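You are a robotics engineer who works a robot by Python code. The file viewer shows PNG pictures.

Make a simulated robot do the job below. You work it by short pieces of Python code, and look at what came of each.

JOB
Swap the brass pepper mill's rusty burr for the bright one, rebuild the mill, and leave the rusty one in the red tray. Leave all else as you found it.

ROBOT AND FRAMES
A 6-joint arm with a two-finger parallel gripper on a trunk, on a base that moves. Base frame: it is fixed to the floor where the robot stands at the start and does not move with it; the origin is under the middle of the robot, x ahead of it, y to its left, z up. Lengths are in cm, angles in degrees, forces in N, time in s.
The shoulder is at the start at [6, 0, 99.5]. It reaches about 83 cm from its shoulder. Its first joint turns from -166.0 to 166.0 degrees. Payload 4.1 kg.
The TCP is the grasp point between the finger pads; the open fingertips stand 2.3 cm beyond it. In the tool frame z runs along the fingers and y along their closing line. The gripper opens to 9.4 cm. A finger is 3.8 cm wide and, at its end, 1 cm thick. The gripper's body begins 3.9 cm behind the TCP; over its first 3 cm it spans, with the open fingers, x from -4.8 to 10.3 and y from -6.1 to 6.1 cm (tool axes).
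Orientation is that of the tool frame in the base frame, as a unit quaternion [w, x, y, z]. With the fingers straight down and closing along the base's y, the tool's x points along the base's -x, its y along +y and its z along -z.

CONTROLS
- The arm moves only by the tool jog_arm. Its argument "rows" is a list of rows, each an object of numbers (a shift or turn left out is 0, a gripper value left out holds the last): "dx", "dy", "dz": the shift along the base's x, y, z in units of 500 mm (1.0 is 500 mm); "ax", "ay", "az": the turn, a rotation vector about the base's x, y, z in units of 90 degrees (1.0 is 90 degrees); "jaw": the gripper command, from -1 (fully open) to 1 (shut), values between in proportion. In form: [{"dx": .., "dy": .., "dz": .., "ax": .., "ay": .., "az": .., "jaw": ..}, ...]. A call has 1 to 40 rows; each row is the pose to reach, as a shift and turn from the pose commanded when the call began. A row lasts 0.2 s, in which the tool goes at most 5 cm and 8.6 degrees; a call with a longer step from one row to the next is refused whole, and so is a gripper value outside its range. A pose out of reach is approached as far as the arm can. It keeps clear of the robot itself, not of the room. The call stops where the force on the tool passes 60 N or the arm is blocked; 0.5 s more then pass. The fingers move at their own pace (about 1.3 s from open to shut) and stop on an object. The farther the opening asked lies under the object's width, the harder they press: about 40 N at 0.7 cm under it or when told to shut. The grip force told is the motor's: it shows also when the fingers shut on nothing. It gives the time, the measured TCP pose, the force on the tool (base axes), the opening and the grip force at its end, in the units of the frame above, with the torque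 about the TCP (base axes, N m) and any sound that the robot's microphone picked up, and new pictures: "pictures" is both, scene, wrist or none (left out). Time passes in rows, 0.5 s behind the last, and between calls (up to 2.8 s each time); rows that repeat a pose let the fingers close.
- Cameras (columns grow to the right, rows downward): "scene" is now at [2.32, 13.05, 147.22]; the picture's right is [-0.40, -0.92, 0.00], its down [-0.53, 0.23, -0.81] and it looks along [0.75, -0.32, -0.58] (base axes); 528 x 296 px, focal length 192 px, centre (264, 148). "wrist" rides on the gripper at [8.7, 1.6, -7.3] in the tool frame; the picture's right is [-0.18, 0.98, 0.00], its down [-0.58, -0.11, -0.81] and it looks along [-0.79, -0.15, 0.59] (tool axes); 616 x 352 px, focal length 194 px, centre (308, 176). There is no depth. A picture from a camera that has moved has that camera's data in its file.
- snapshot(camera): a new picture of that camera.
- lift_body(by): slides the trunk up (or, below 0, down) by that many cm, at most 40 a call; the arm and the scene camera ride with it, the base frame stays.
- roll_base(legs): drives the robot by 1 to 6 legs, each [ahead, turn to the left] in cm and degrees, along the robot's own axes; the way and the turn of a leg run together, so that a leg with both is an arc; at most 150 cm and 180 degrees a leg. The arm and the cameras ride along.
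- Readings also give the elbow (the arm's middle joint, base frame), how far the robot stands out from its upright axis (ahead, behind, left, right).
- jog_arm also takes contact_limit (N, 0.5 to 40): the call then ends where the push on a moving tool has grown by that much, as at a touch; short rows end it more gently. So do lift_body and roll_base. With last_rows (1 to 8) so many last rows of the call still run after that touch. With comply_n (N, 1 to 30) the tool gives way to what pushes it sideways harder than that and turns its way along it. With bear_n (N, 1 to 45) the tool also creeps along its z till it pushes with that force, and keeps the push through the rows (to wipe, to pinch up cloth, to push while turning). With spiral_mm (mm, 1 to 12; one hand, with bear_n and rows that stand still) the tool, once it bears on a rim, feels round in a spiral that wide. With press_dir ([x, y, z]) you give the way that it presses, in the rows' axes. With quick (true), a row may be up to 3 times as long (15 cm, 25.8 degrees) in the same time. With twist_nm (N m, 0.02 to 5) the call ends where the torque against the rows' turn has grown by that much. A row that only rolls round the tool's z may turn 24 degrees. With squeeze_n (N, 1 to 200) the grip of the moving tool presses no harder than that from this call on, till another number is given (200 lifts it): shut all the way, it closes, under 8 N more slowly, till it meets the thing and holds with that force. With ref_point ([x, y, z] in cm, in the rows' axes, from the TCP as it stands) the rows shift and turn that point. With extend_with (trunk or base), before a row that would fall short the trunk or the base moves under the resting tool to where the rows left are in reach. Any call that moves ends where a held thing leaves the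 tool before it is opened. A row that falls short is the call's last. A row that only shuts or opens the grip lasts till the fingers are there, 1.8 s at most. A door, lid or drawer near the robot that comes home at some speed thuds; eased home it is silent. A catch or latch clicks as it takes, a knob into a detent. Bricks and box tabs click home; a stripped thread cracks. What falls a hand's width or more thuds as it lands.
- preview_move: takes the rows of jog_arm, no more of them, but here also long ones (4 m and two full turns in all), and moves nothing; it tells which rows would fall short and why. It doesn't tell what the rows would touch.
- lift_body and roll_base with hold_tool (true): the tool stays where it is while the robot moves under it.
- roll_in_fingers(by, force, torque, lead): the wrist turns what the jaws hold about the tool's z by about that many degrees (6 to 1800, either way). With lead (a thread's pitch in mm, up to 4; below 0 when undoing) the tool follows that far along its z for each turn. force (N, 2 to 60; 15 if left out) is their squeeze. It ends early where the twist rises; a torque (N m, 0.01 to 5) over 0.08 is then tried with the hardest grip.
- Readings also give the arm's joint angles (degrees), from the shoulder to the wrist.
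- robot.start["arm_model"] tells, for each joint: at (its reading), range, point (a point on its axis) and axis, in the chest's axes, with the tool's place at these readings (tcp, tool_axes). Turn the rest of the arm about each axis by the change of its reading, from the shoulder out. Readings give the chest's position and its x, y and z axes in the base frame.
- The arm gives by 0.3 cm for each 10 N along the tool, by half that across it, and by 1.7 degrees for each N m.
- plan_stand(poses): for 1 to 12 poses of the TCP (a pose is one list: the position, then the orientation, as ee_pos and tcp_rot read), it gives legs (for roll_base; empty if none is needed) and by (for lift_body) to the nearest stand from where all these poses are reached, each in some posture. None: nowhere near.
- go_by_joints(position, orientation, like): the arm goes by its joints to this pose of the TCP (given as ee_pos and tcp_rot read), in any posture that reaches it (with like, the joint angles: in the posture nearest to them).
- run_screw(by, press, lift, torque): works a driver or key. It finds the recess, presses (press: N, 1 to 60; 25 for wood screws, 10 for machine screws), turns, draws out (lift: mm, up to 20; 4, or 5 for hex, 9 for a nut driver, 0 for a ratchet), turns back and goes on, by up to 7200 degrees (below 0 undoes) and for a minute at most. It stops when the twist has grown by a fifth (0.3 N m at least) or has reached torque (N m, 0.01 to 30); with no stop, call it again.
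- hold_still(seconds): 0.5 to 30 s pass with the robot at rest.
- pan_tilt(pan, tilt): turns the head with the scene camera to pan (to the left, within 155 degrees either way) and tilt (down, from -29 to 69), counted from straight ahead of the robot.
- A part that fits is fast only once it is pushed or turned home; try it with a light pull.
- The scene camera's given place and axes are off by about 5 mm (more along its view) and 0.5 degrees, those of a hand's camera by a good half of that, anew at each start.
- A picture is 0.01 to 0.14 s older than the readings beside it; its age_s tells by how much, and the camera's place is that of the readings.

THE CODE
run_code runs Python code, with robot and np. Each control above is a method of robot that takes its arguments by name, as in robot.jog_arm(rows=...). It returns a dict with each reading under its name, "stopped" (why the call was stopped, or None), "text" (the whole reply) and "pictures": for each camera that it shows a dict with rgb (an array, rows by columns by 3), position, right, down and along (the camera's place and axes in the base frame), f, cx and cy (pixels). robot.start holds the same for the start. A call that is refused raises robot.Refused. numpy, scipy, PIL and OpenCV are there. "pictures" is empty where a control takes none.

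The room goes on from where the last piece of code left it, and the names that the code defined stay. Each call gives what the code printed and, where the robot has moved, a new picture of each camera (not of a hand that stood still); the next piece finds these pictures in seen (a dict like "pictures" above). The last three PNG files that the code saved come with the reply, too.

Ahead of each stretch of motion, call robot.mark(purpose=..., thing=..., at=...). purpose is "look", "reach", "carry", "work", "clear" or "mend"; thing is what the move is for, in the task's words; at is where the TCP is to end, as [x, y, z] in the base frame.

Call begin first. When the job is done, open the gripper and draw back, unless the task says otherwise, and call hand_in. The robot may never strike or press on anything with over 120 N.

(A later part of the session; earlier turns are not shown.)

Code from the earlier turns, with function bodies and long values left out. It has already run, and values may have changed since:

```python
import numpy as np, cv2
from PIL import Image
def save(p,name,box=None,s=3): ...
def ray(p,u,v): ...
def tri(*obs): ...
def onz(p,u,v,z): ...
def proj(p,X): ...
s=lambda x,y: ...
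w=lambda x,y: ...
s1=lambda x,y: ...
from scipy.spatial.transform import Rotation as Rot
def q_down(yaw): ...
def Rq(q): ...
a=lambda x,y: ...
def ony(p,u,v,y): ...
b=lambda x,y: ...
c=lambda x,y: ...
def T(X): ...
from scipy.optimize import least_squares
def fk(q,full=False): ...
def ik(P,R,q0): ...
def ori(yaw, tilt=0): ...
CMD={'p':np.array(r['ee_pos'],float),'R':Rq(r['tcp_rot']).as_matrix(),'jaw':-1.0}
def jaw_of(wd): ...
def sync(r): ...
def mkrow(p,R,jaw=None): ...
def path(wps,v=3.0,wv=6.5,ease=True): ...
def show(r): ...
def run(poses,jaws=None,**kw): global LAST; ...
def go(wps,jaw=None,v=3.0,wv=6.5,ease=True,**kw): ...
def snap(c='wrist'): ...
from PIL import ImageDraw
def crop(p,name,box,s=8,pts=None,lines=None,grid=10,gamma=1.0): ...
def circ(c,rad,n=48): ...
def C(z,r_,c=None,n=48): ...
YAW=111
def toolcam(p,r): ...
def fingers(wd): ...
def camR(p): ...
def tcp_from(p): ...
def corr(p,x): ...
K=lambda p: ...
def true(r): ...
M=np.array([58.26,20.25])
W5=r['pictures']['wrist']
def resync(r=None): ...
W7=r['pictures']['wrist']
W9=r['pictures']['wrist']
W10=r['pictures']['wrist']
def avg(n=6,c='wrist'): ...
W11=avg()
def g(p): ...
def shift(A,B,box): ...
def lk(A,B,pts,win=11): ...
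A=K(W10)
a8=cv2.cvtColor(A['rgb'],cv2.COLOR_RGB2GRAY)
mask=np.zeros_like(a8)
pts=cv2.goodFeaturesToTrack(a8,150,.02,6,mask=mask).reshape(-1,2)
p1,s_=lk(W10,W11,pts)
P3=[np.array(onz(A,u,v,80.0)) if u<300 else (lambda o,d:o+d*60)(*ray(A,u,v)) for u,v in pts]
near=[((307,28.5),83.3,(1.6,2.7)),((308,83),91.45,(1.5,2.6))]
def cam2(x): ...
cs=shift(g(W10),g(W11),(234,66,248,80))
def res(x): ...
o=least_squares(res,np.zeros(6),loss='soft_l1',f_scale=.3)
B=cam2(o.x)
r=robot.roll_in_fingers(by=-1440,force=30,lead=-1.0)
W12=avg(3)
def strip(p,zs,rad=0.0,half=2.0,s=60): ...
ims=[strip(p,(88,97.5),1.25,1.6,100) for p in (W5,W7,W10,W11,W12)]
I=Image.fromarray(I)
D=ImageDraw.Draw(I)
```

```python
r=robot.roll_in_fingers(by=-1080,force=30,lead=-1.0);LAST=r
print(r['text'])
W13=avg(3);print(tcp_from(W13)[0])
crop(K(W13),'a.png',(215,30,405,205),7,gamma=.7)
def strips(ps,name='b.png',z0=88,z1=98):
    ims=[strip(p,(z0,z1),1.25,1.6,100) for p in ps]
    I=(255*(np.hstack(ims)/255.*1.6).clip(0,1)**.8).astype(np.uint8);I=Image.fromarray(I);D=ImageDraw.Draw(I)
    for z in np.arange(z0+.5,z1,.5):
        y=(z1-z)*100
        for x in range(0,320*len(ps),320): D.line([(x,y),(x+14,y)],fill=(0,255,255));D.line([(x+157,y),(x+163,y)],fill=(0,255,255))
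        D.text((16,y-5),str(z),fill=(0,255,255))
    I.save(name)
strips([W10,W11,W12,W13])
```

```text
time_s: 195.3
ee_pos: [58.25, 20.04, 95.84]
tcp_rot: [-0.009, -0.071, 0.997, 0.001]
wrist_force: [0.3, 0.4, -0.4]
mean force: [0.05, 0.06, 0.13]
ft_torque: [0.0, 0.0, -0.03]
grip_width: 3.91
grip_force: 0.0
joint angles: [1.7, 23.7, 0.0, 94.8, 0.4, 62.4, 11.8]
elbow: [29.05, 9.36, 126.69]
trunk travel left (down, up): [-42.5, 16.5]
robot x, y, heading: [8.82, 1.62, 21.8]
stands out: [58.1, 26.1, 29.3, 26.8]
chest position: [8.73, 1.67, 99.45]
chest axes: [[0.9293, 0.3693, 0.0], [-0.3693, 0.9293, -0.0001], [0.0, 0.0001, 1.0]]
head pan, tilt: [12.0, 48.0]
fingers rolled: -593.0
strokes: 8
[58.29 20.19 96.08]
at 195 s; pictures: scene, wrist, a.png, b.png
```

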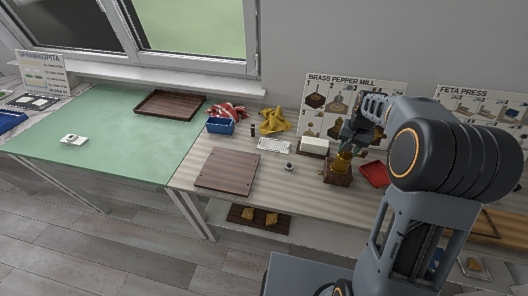

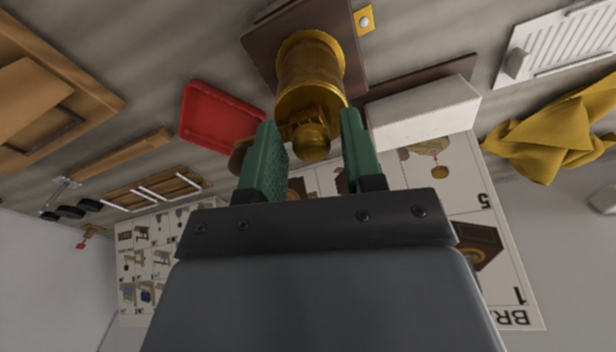

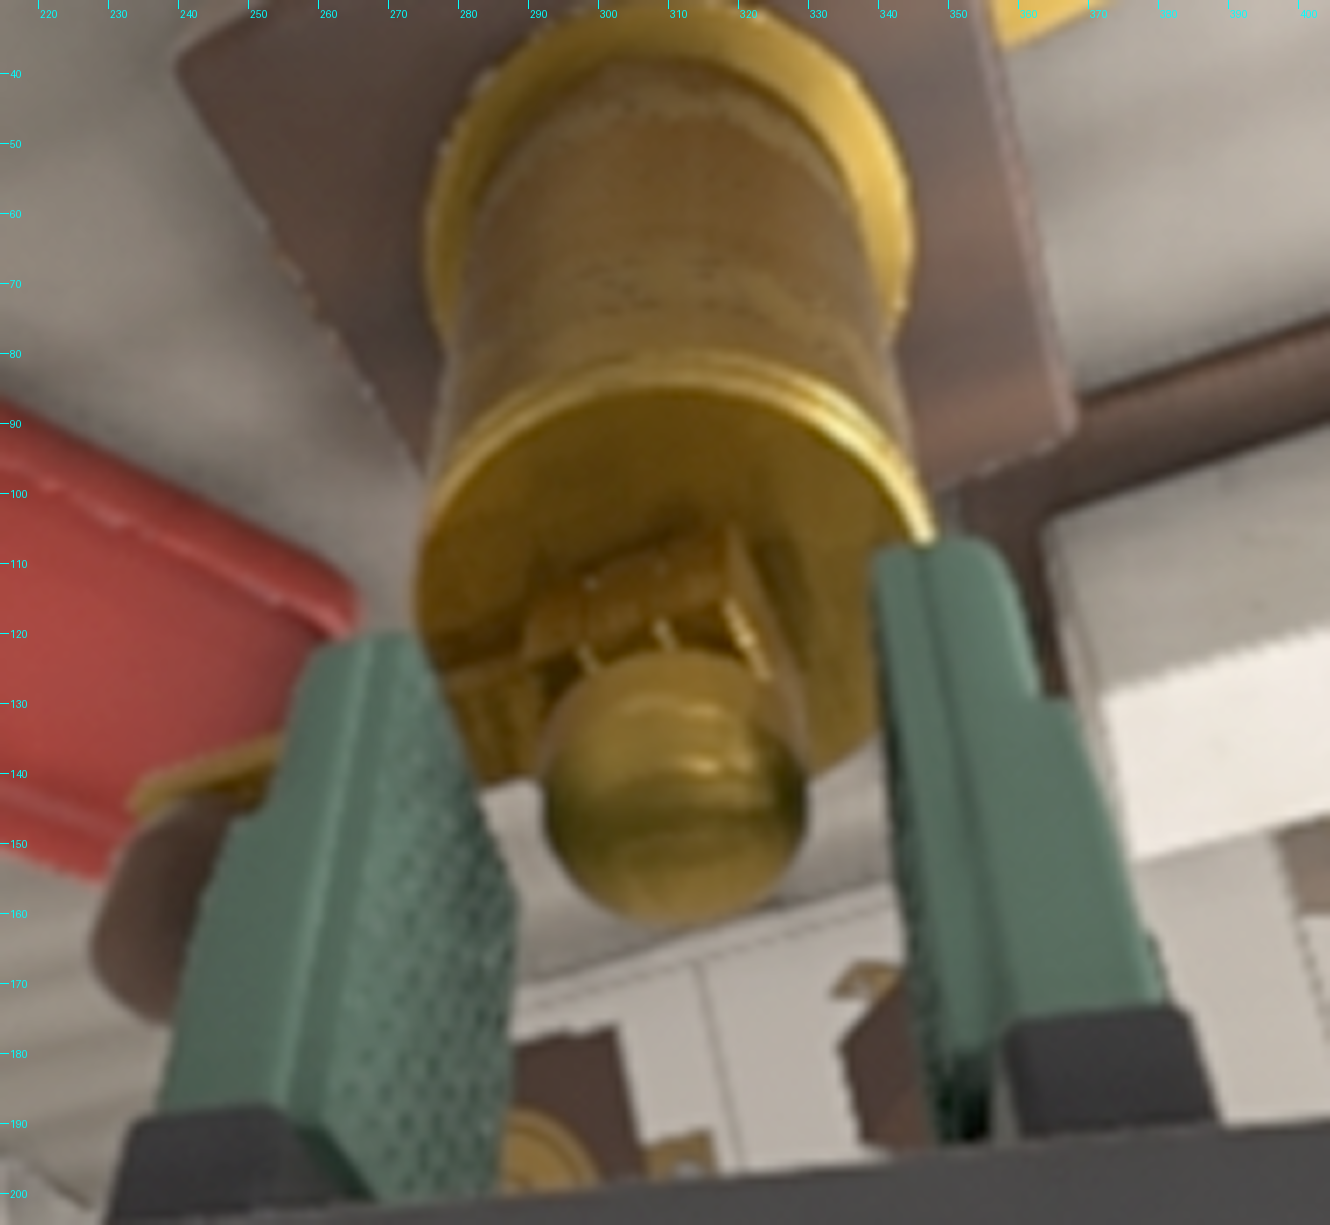

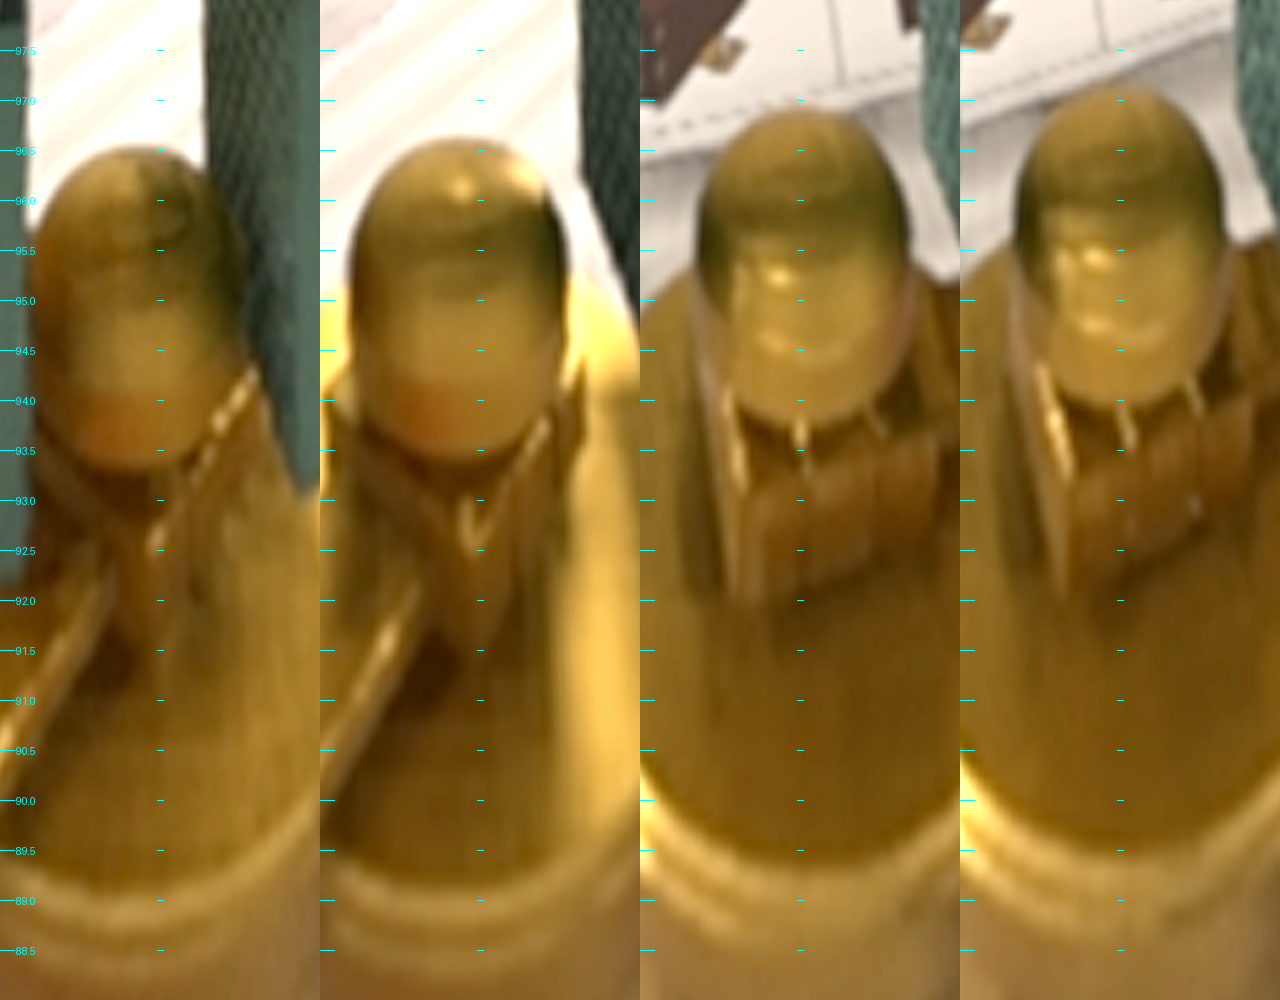

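```python
resync()
robot.mark(purpose="work",thing="top nut of the pepper mill",at=[58.2,20.2,97.5])
YN=9
PN=np.array([58.23,20.2,95.52])
ps=path([(PN,ori(YN))],v=.5)
r=run(ps+[ps[-1]]*3,[None]*len(ps)+[1.0]*3,squeeze_n=200,pictures='wrist')
W14=r['pictures']['wrist'];print(true(r))
F=np.array(r['mean force']) if 'mean force' in r else np.array(r['wrist_force'])
PN=PN+np.r_[F[:2]*0.015,0]
r=run([(PN+[0,0,dz],ori(YN)) for dz in (.3,.6,.85,1.05,1.25)],contact_limit=35,pictures='wrist')
W15=r['pictures']['wrist'];print(true(r))
crop(K(W15),'a.png',(215,30,405,205),7,gamma=.7)
strips([W13,W14,W15])
```

```text
t 197.2 pos [58.16, 20.03, 95.54] cmd [58.23 20.2  95.52] roterr [-0.11 -0.01 -0.05] F [0.2, -1.9, 0.9] T [-0.06, -0.03, -0.02] w 2.47 gf 40.2 q [1.5, 23.4, 0.0, 96.1, -0.1, 60.5, 11.2] stop None
    ['mean force: [0.76, -1.76, 0.35]', "joints allow a turn about the tool's z of: [160.0, -180.0]"]
[58.16 19.98 95.73]
t 198.6 pos [58.14, 20.15, 96.75] cmd [58.24 20.17 96.77] roterr [-0.11 -0.01  0.06] F [0.1, 0.0, -0.3] T [0.01, 0.02, -0.01] w 2.47 gf 39.8 q [1.4, 22.6, 0.0, 95.1, 0.0, 62.3, 11.2] stop None
    ["joints allow a turn about the tool's z of: [160.0, -180.0]"]
[58.16 20.19 96.82]
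at 199 s; pictures: scene, wrist, a.png, b.png
```

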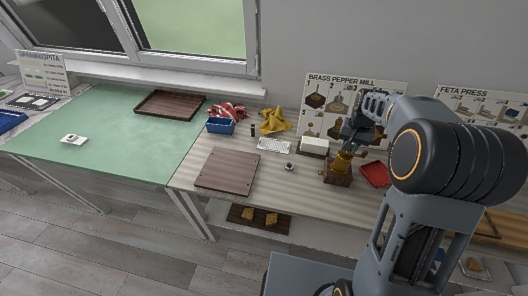

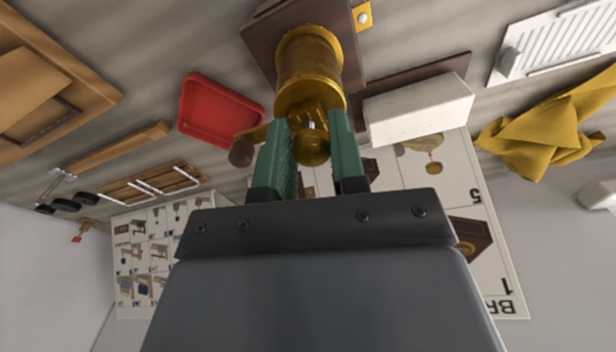

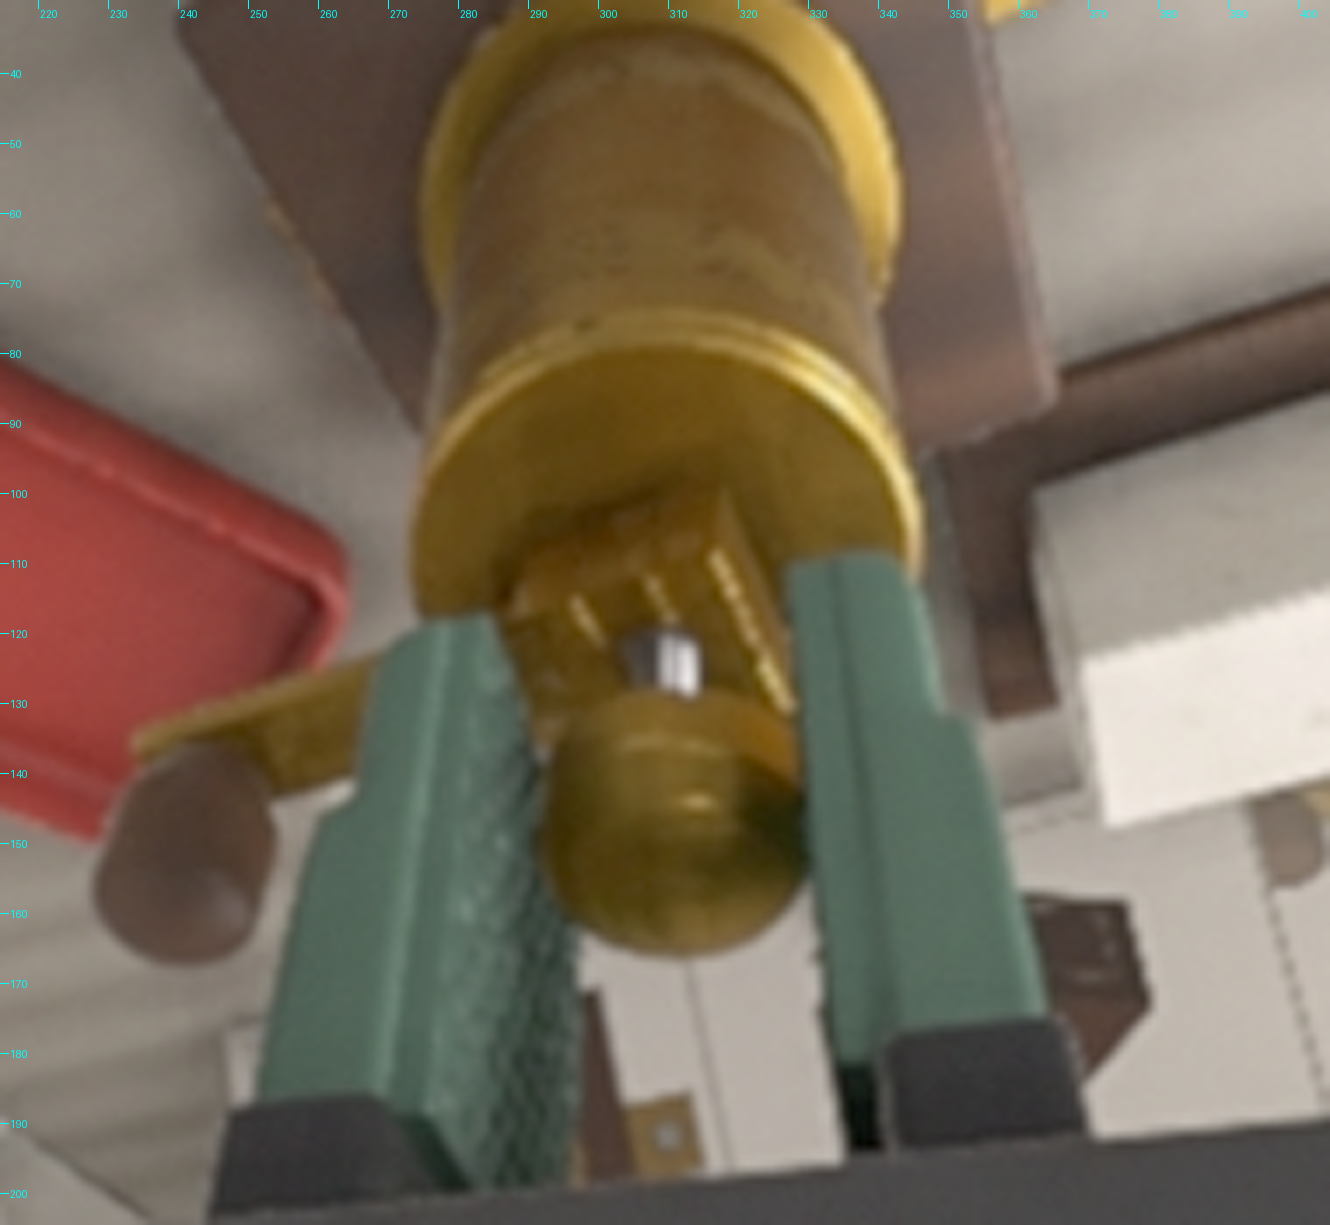

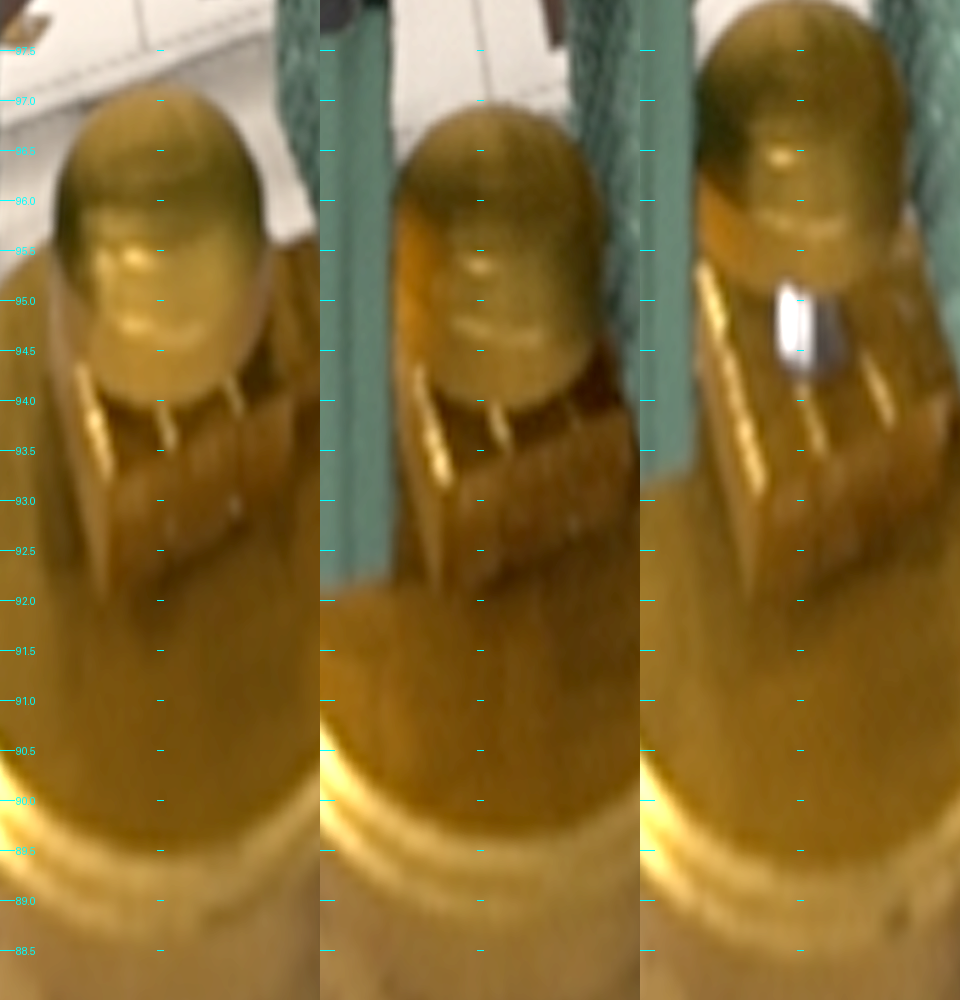

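```python
cb,sb=np.cos(np.radians(20.85)),np.sin(np.radians(20.85))
def B(n,t,z): return np.array([n*cb-t*sb,n*sb+t*cb,z])
NUTP=B(50,12,80.3)
robot.mark(purpose="carry",thing="top nut of the pepper mill",at=list(NUTP.round(1)))
p0=CMD['p'].copy()
r=go([(p0+[0,0,2.2],ori(YN)),(p0+[-4.5,2.5,3.2],ori(YN+22)),(NUTP+[1.5,-.8,11],ori(85)),(NUTP+[0,0,1.5],ori(YAW))],v=2.8,wv=7,pictures='wrist')
W16=r['pictures']['wrist']
r=run([(NUTP+[0,0,dz],ori(YAW)) for dz in (1.1,.8,.55,.35,.2,.05,-.1,-.25,-.4)],contact_limit=3,pictures='both')
W17=r['pictures']['wrist'];print(true(r))
crop(K(W17),'a.png',(215,30,405,205),7,gamma=.7)
```

```text
t 202.6 pos [42.49, 28.92, 81.83] cmd [42.45 29.01 81.8 ] roterr [-0.32 -0.06  0.44] F [0.2, -0.3, -1.1] T [-0.02, 0.03, 0.01] w 2.47 gf 40.2 q [-20.1, 25.8, 0.0, 122.1, -0.3, 32.2, -69.3] stop None
    ["joints allow a turn about the tool's z of: [240.0, -100.0]"]
t 204.8 pos [42.39, 28.89, 80.45] cmd [42.39 28.89 80.45] roterr [0. 0. 0.] F [0.0, -0.5, 0.3] T [0.0, -0.03, -0.02] w 2.47 gf 39.6 q [-20.0, 27.9, 0.0, 122.2, -0.3, 30.1, -69.3] stop stopped in row 9: the force on the tool changed by as much as was asked; the commanded pose now lies on the row's line, as far along as the tool got
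    ["joints allow a turn about the tool's z of: [240.0, -100.0]", "stopped in row 9: the force on the tool changed by as much as was asked; the commanded pose now lies on the row's line, as far along as the tool got"]
[42.38 28.95 80.39]
at 205 s; pictures: scene, wrist, a.png
```

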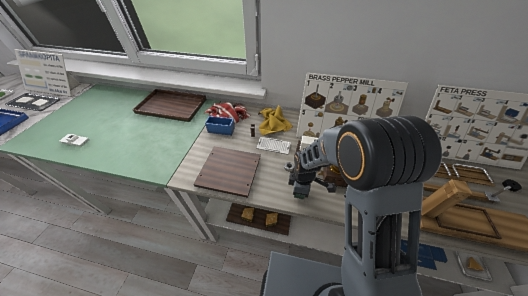

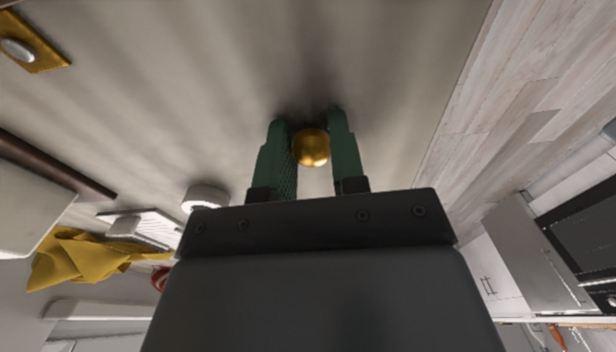

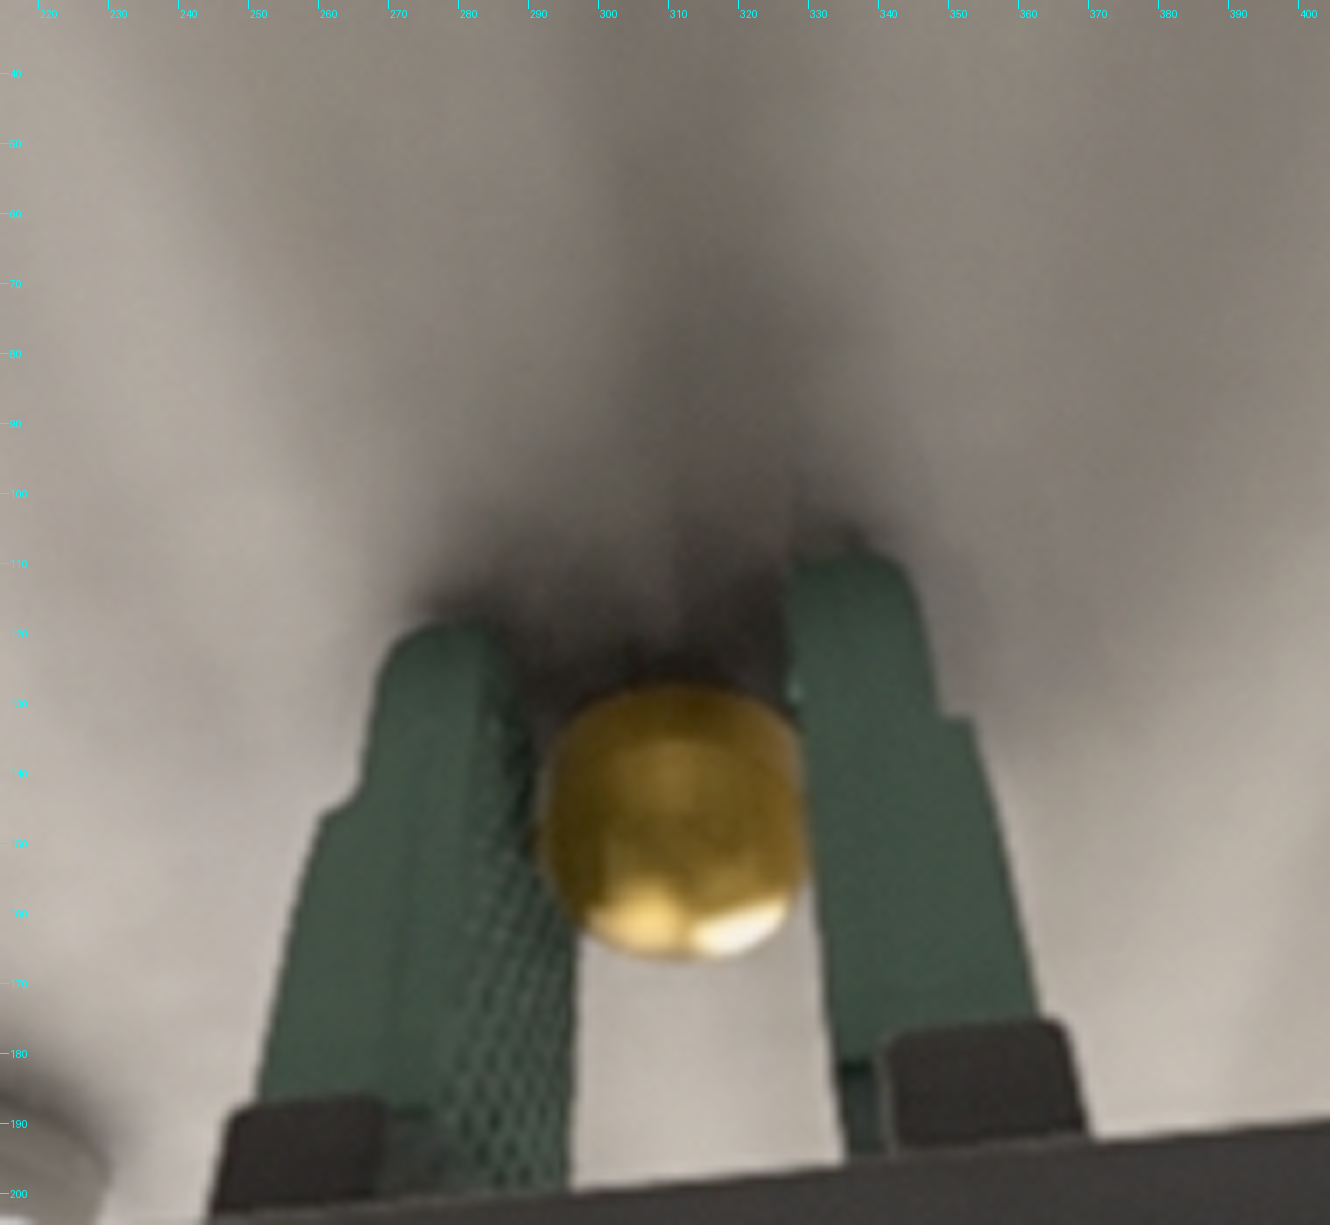

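```python
CMD['p']=np.array([42.42,28.96,80.4]);CMD['R']=ori(YAW)
NUTP=CMD['p'].copy()
robot.mark(purpose="clear",thing="top nut of the pepper mill",at=list((NUTP+[0,0,4]).round(1)))
r=run([(NUTP,ori(YAW))],jaw_of(3.8),pictures='wrist');W18=r['pictures']['wrist']
robot.mark(purpose="reach",thing="crank of the pepper mill",at=[58.2,20.2,94.3])
r=go([(NUTP+[0,0,4],ori(YAW)),(NUTP+[3,-1.5,14],ori(YAW)),([53.5,22.8,99.2],ori(YAW)),([58.2,20.25,98.2],ori(YAW))],v=3,pictures='both')
W19=avg(3);print(true(r))
crop(K(W18),'b.png',(255,90,365,185),7,gamma=.7)
c19=crop(K(W19),'a.png',(245,0,365,150),9,gamma=.7)
```

```text
t 205.6 pos [42.38, 28.91, 80.45] cmd [42.42 28.96 80.4 ] roterr [-0.25  0.04  0.35] F [-0.2, -0.1, 0.9] T [0.02, 0.04, -0.01] w 3.78 gf 0.1 q [-20.0, 27.9, 0.0, 122.2, -0.3, 30.1, -69.3] stop None
    ['mean force: [0.18, -0.18, 0.5]', "joints allow a turn about the tool's z of: [240.0, -100.0]"]
t 208.5 pos [58.24, 20.3, 98.04] cmd [58.2  20.25 98.2 ] roterr [-0.25  0.04  0.35] F [0.3, 0.2, 0.0] T [-0.04, 0.01, -0.02] w 3.78 gf 0.0 q [1.2, 22.1, 0.0, 93.6, -0.2, 64.5, -90.7] stop None
    ["joints allow a turn about the tool's z of: [260.0, -80.0]"]
[58.36 20.31 98.22]
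at 209 s; pictures: scene, wrist, b.png, a.png
```

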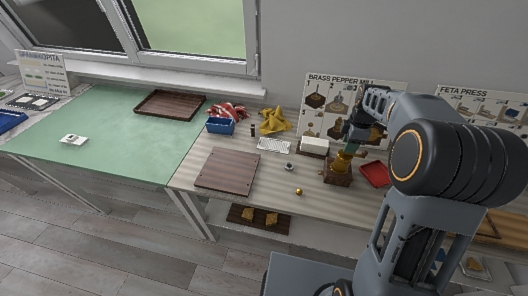

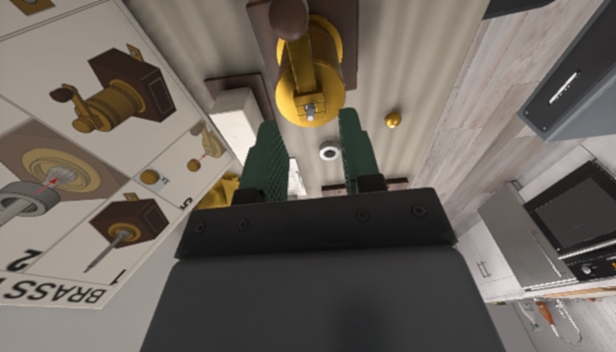

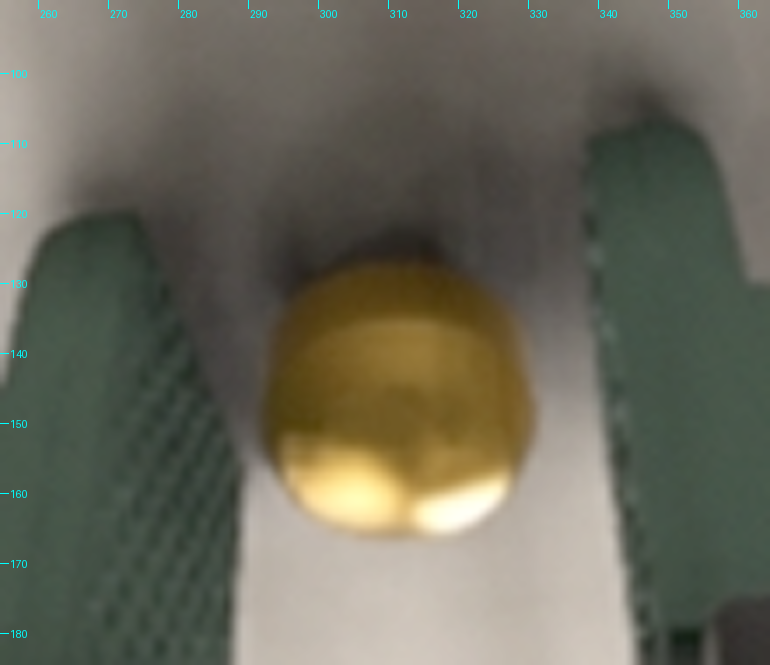

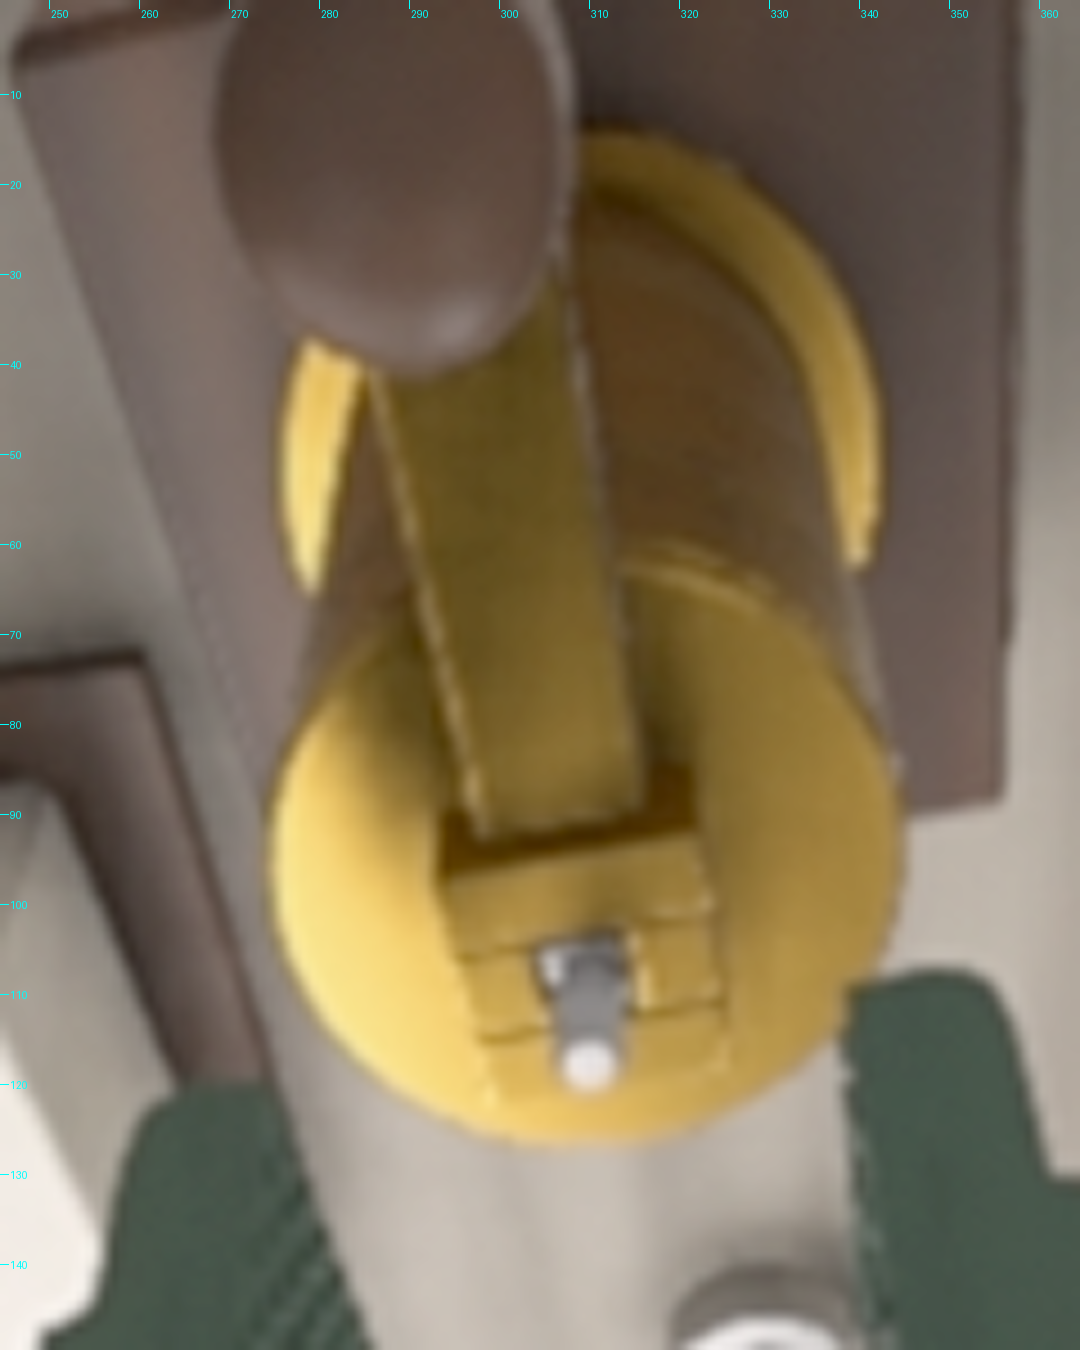

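```python
for z in (92.8,93.0,93.2):
    pts=[onz(*c19(*q),z) for q in ((441,882),(699,834),(727,1068),(493,1108))]
    print(z,np.mean(pts,0).round(2),[round(float(np.linalg.norm(pts[i]-pts[(i+1)%4])),2) for i in range(4)],[round(float(np.degrees(np.arctan2(*(pts[(i+1)%4]-pts[i])[[1,0]]))),1) for i in range(4)])
for q in (((372,372),(488,835)),((562,250),(640,805))):
    a_,b_=[onz(*c19(*x),92.4) for x in q];print(a_,b_,np.degrees(np.arctan2(*(b_-a_)[[1,0]])))
print('hole',[onz(*c19(*q),93.0) for q in ((537,945),(627,930),(645,1010),(556,1028))])
for z in (94,94.3,94.6):print('peg',onz(*c19(590,1066),z))
c15=crop(K(W15),'b.png',(275,90,345,145),14,gamma=.6)
print('mill corners',onz(*c19(1003,800),83.18),onz(*c19(12,62),83.18))
crop(K(W13),'c.png',(215,90,345,180),9,gamma=.6)
```

```text
92.8 [58.32 20.32 92.8 ] [2.1, 2.26, 2.16, 2.29] [-157.9, 110.8, 22.9, -70.6]
93.0 [58.35 20.19 93.  ] [2.08, 2.23, 2.12, 2.25] [-157.6, 110.5, 22.7, -70.8]
93.2 [58.38 20.05 93.2 ] [2.04, 2.19, 2.09, 2.21] [-157.8, 110.6, 22.8, -70.7]
[60.6  16.32 92.4 ] [59.35 19.42 92.4 ] 111.96056402009646
[59.48 15.42 92.4 ] [58.19 18.93 92.4 ] 110.1794586645109
hole [array([58.84, 19.94, 93.  ]), array([58.14, 19.67, 93.  ]), array([57.83, 20.38, 93.  ]), array([58.54, 20.7 , 93.  ])]
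peg [58.33 20.29 94.  ]
peg [58.38 20.07 94.3 ]
peg [58.42 19.84 94.6 ]
mill corners [52.03 23.04 83.18] [64.72 17.61 83.18]
at 209 s; pictures: b.png, c.png
```

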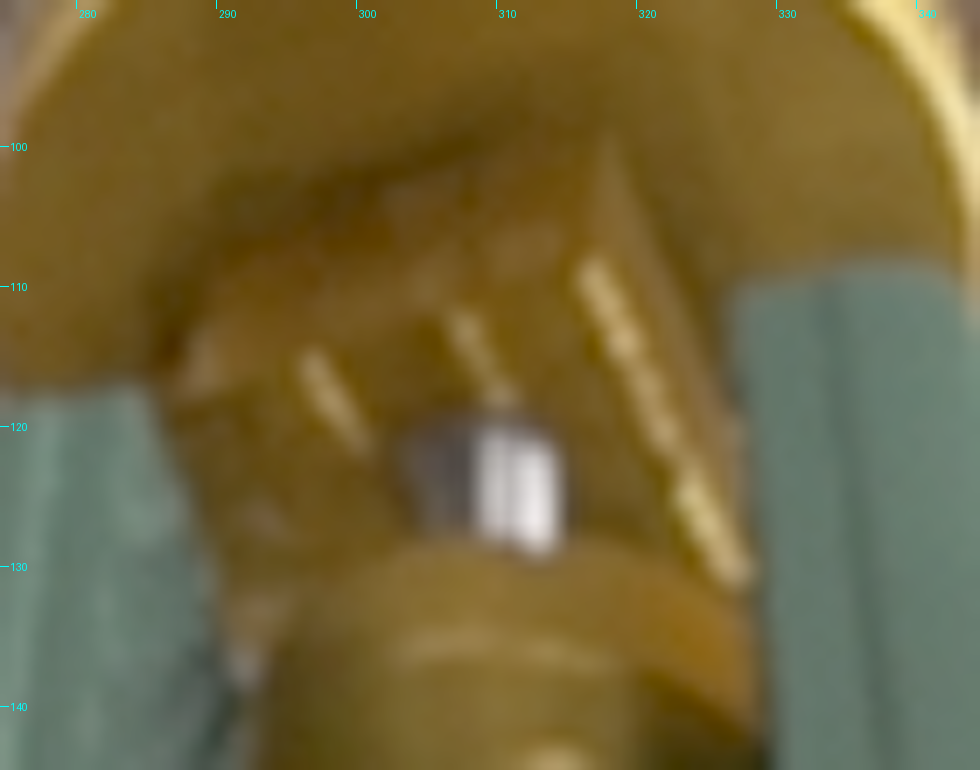

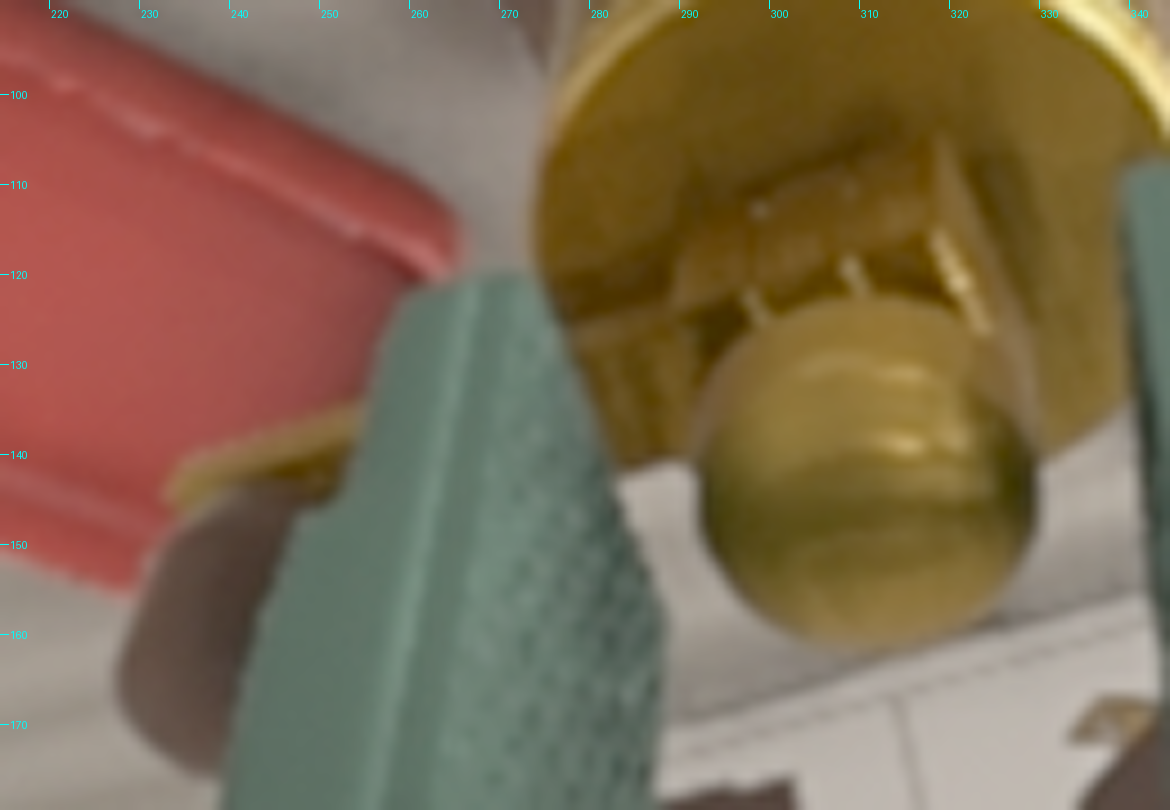

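```python
PCK=np.array([58.22,20.2,94.38])
ps=path([(PCK,ori(YAW))],v=1.3)
r=run(ps+[ps[-1]]*3,[jaw_of(3.2)]*len(ps)+[1.0]*3,pictures='wrist')
W20=r['pictures']['wrist'];print(true(r));R20=r
crop(K(W20),'a.png',(235,50,385,205),7,gamma=.7)
```

```text
t 211.0 pos [58.27, 20.16, 94.22] cmd [58.22 20.2  94.38] roterr [-0.25  0.04  0.35] F [1.0, -0.4, -1.1] T [0.01, -0.01, 0.01] w 2.16 gf 39.9 q [1.3, 24.6, 0.0, 96.7, -0.2, 58.8, -90.9] stop None
    ['mean force: [0.2, 0.05, 0.2]', "joints allow a turn about the tool's z of: [260.0, -80.0]"]
[58.25 20.02 94.55]
at 211 s; pictures: scene, wrist, a.png
```

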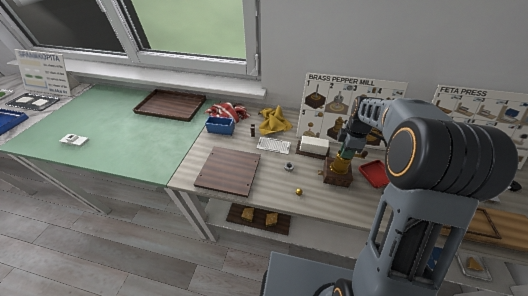

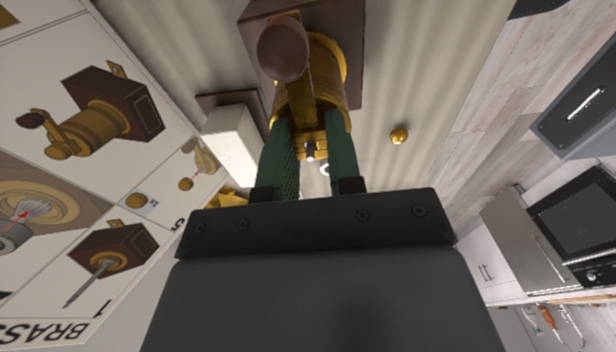

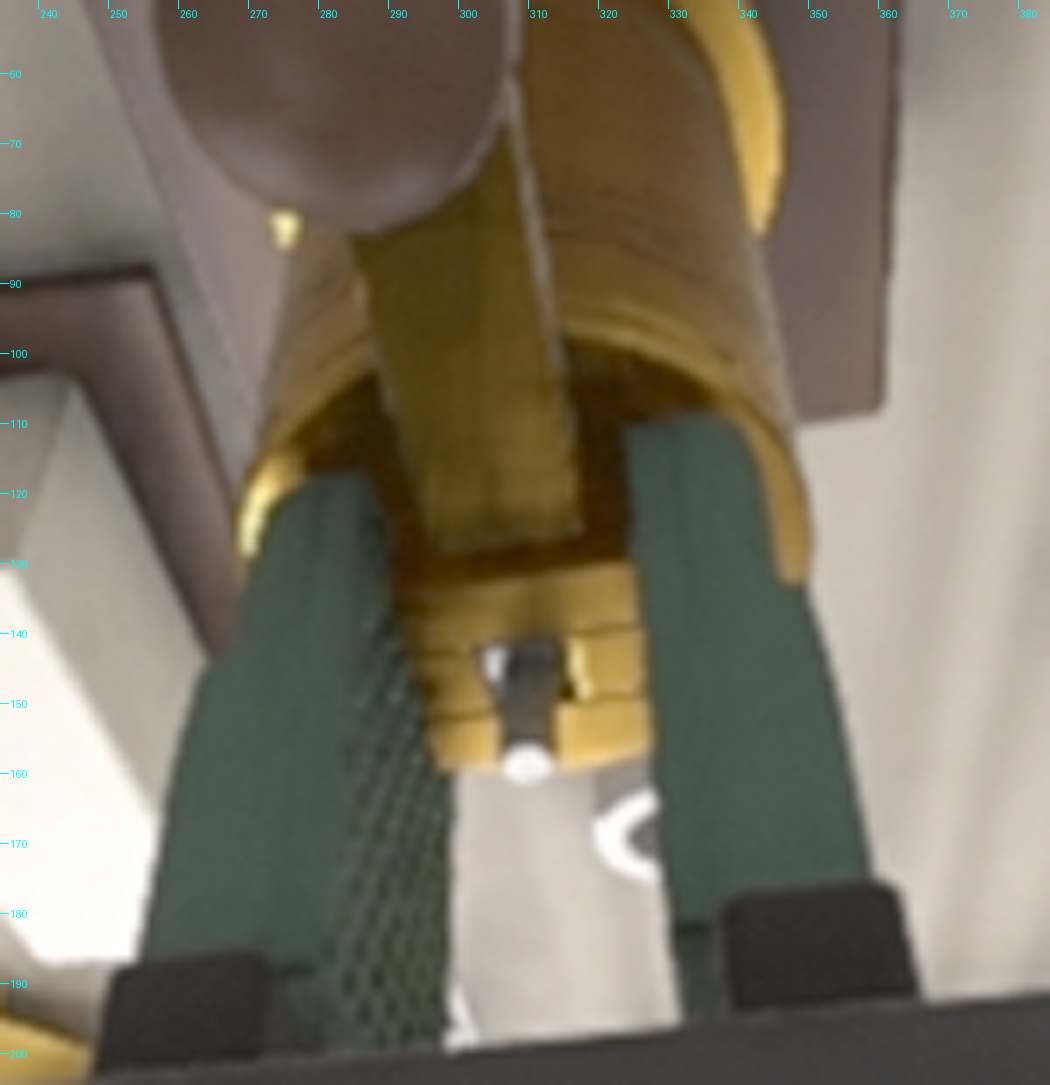

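```python
W20=avg(4)
CRP=B(49.5,3.5,80.3)
robot.mark(purpose="carry",thing="crank of the pepper mill",at=list(CRP.round(1)))
r=run([(PCK+[0,0,dz],ori(YAW)) for dz in (.3,.7,1.1,1.6,2.1,2.6,3.1)],contact_limit=25,pictures='wrist')
W21=avg(3);print(true(r))
crop(K(W21),'a.png',(235,10,385,205),7,gamma=.7)
```

```text
t 212.8 pos [58.13, 20.21, 97.47] cmd [58.22 20.2  97.48] roterr [-0.25  0.04  0.35] F [-0.4, -0.2, -0.7] T [-0.01, 0.0, -0.03] w 2.16 gf 39.8 q [1.3, 22.3, 0.0, 94.3, -0.2, 63.5, -90.8] stop None
    ["joints allow a turn about the tool's z of: [260.0, -80.0]"]
[58.28 20.32 97.51]
at 213 s; pictures: scene, wrist, a.png
```

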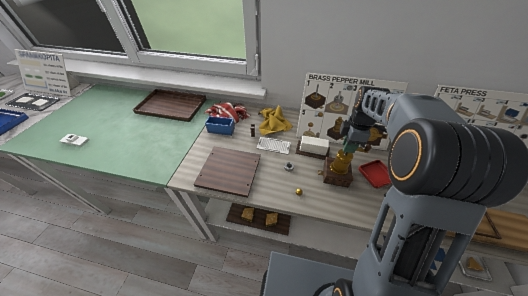

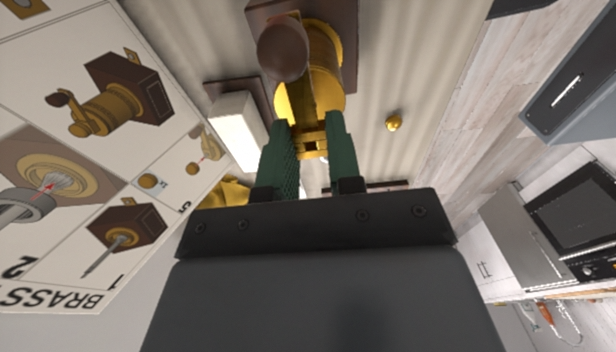

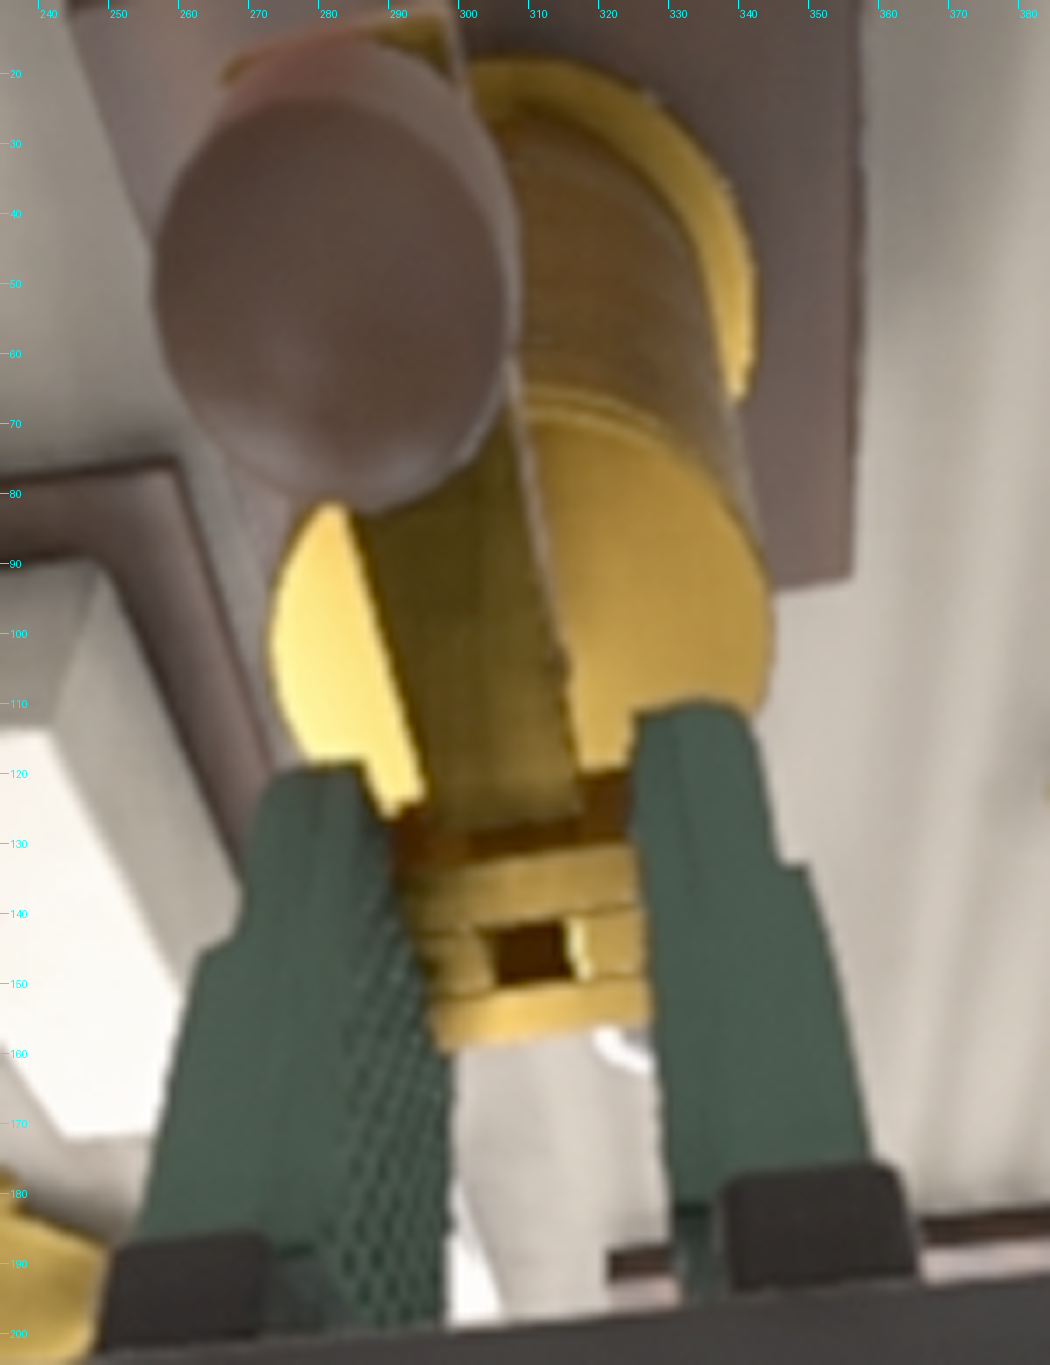

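```python
p0=CMD['p'].copy()
r=go([(p0+[-4.5,.3,.8],ori(YAW)),(CRP+[1.5,0,11],ori(YAW)),(CRP+[0,0,1.4],ori(YAW))],v=2.8)
r=run([(CRP+[0,0,dz],ori(YAW)) for dz in (1.0,.75,.55,.4,.25,.1,-.05,-.2,-.35)],contact_limit=3,pictures='wrist')
W22=r['pictures']['wrist'];print(true(r))
crop(K(W22),'a.png',(235,10,385,205),7,gamma=.7)
```

```text
t 215.4 pos [44.93, 20.79, 81.54] cmd [45.01 20.89 81.7 ] roterr [-0.19  0.13  0.35] F [0.3, -0.3, -1.1] T [0.02, 0.04, -0.01] w 2.16 gf 40.5 q [-7.3, 22.7, 0.0, 127.9, -0.3, 29.6, -82.1] stop None
    ["joints allow a turn about the tool's z of: [250.0, -90.0]"]
t 216.8 pos [45.02, 20.84, 80.7] cmd [45.02 20.84 80.7 ] roterr [0. 0. 0.] F [-0.6, -0.7, 0.0] T [-0.01, 0.01, 0.01] w 2.16 gf 40.4 q [-7.4, 24.1, 0.0, 127.7, -0.5, 28.3, -81.8] stop stopped in row 5: the force on the tool changed by as much as was asked; the commanded pose now lies on the row's line, as far along as the tool got
    ["joints allow a turn about the tool's z of: [250.0, -90.0]", "stopped in row 5: the force on the tool changed by as much as was asked; the commanded pose now lies on the row's line, as far along as the tool got"]
[44.97 20.99 80.95]
at 217 s; pictures: scene, wrist, a.png
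```

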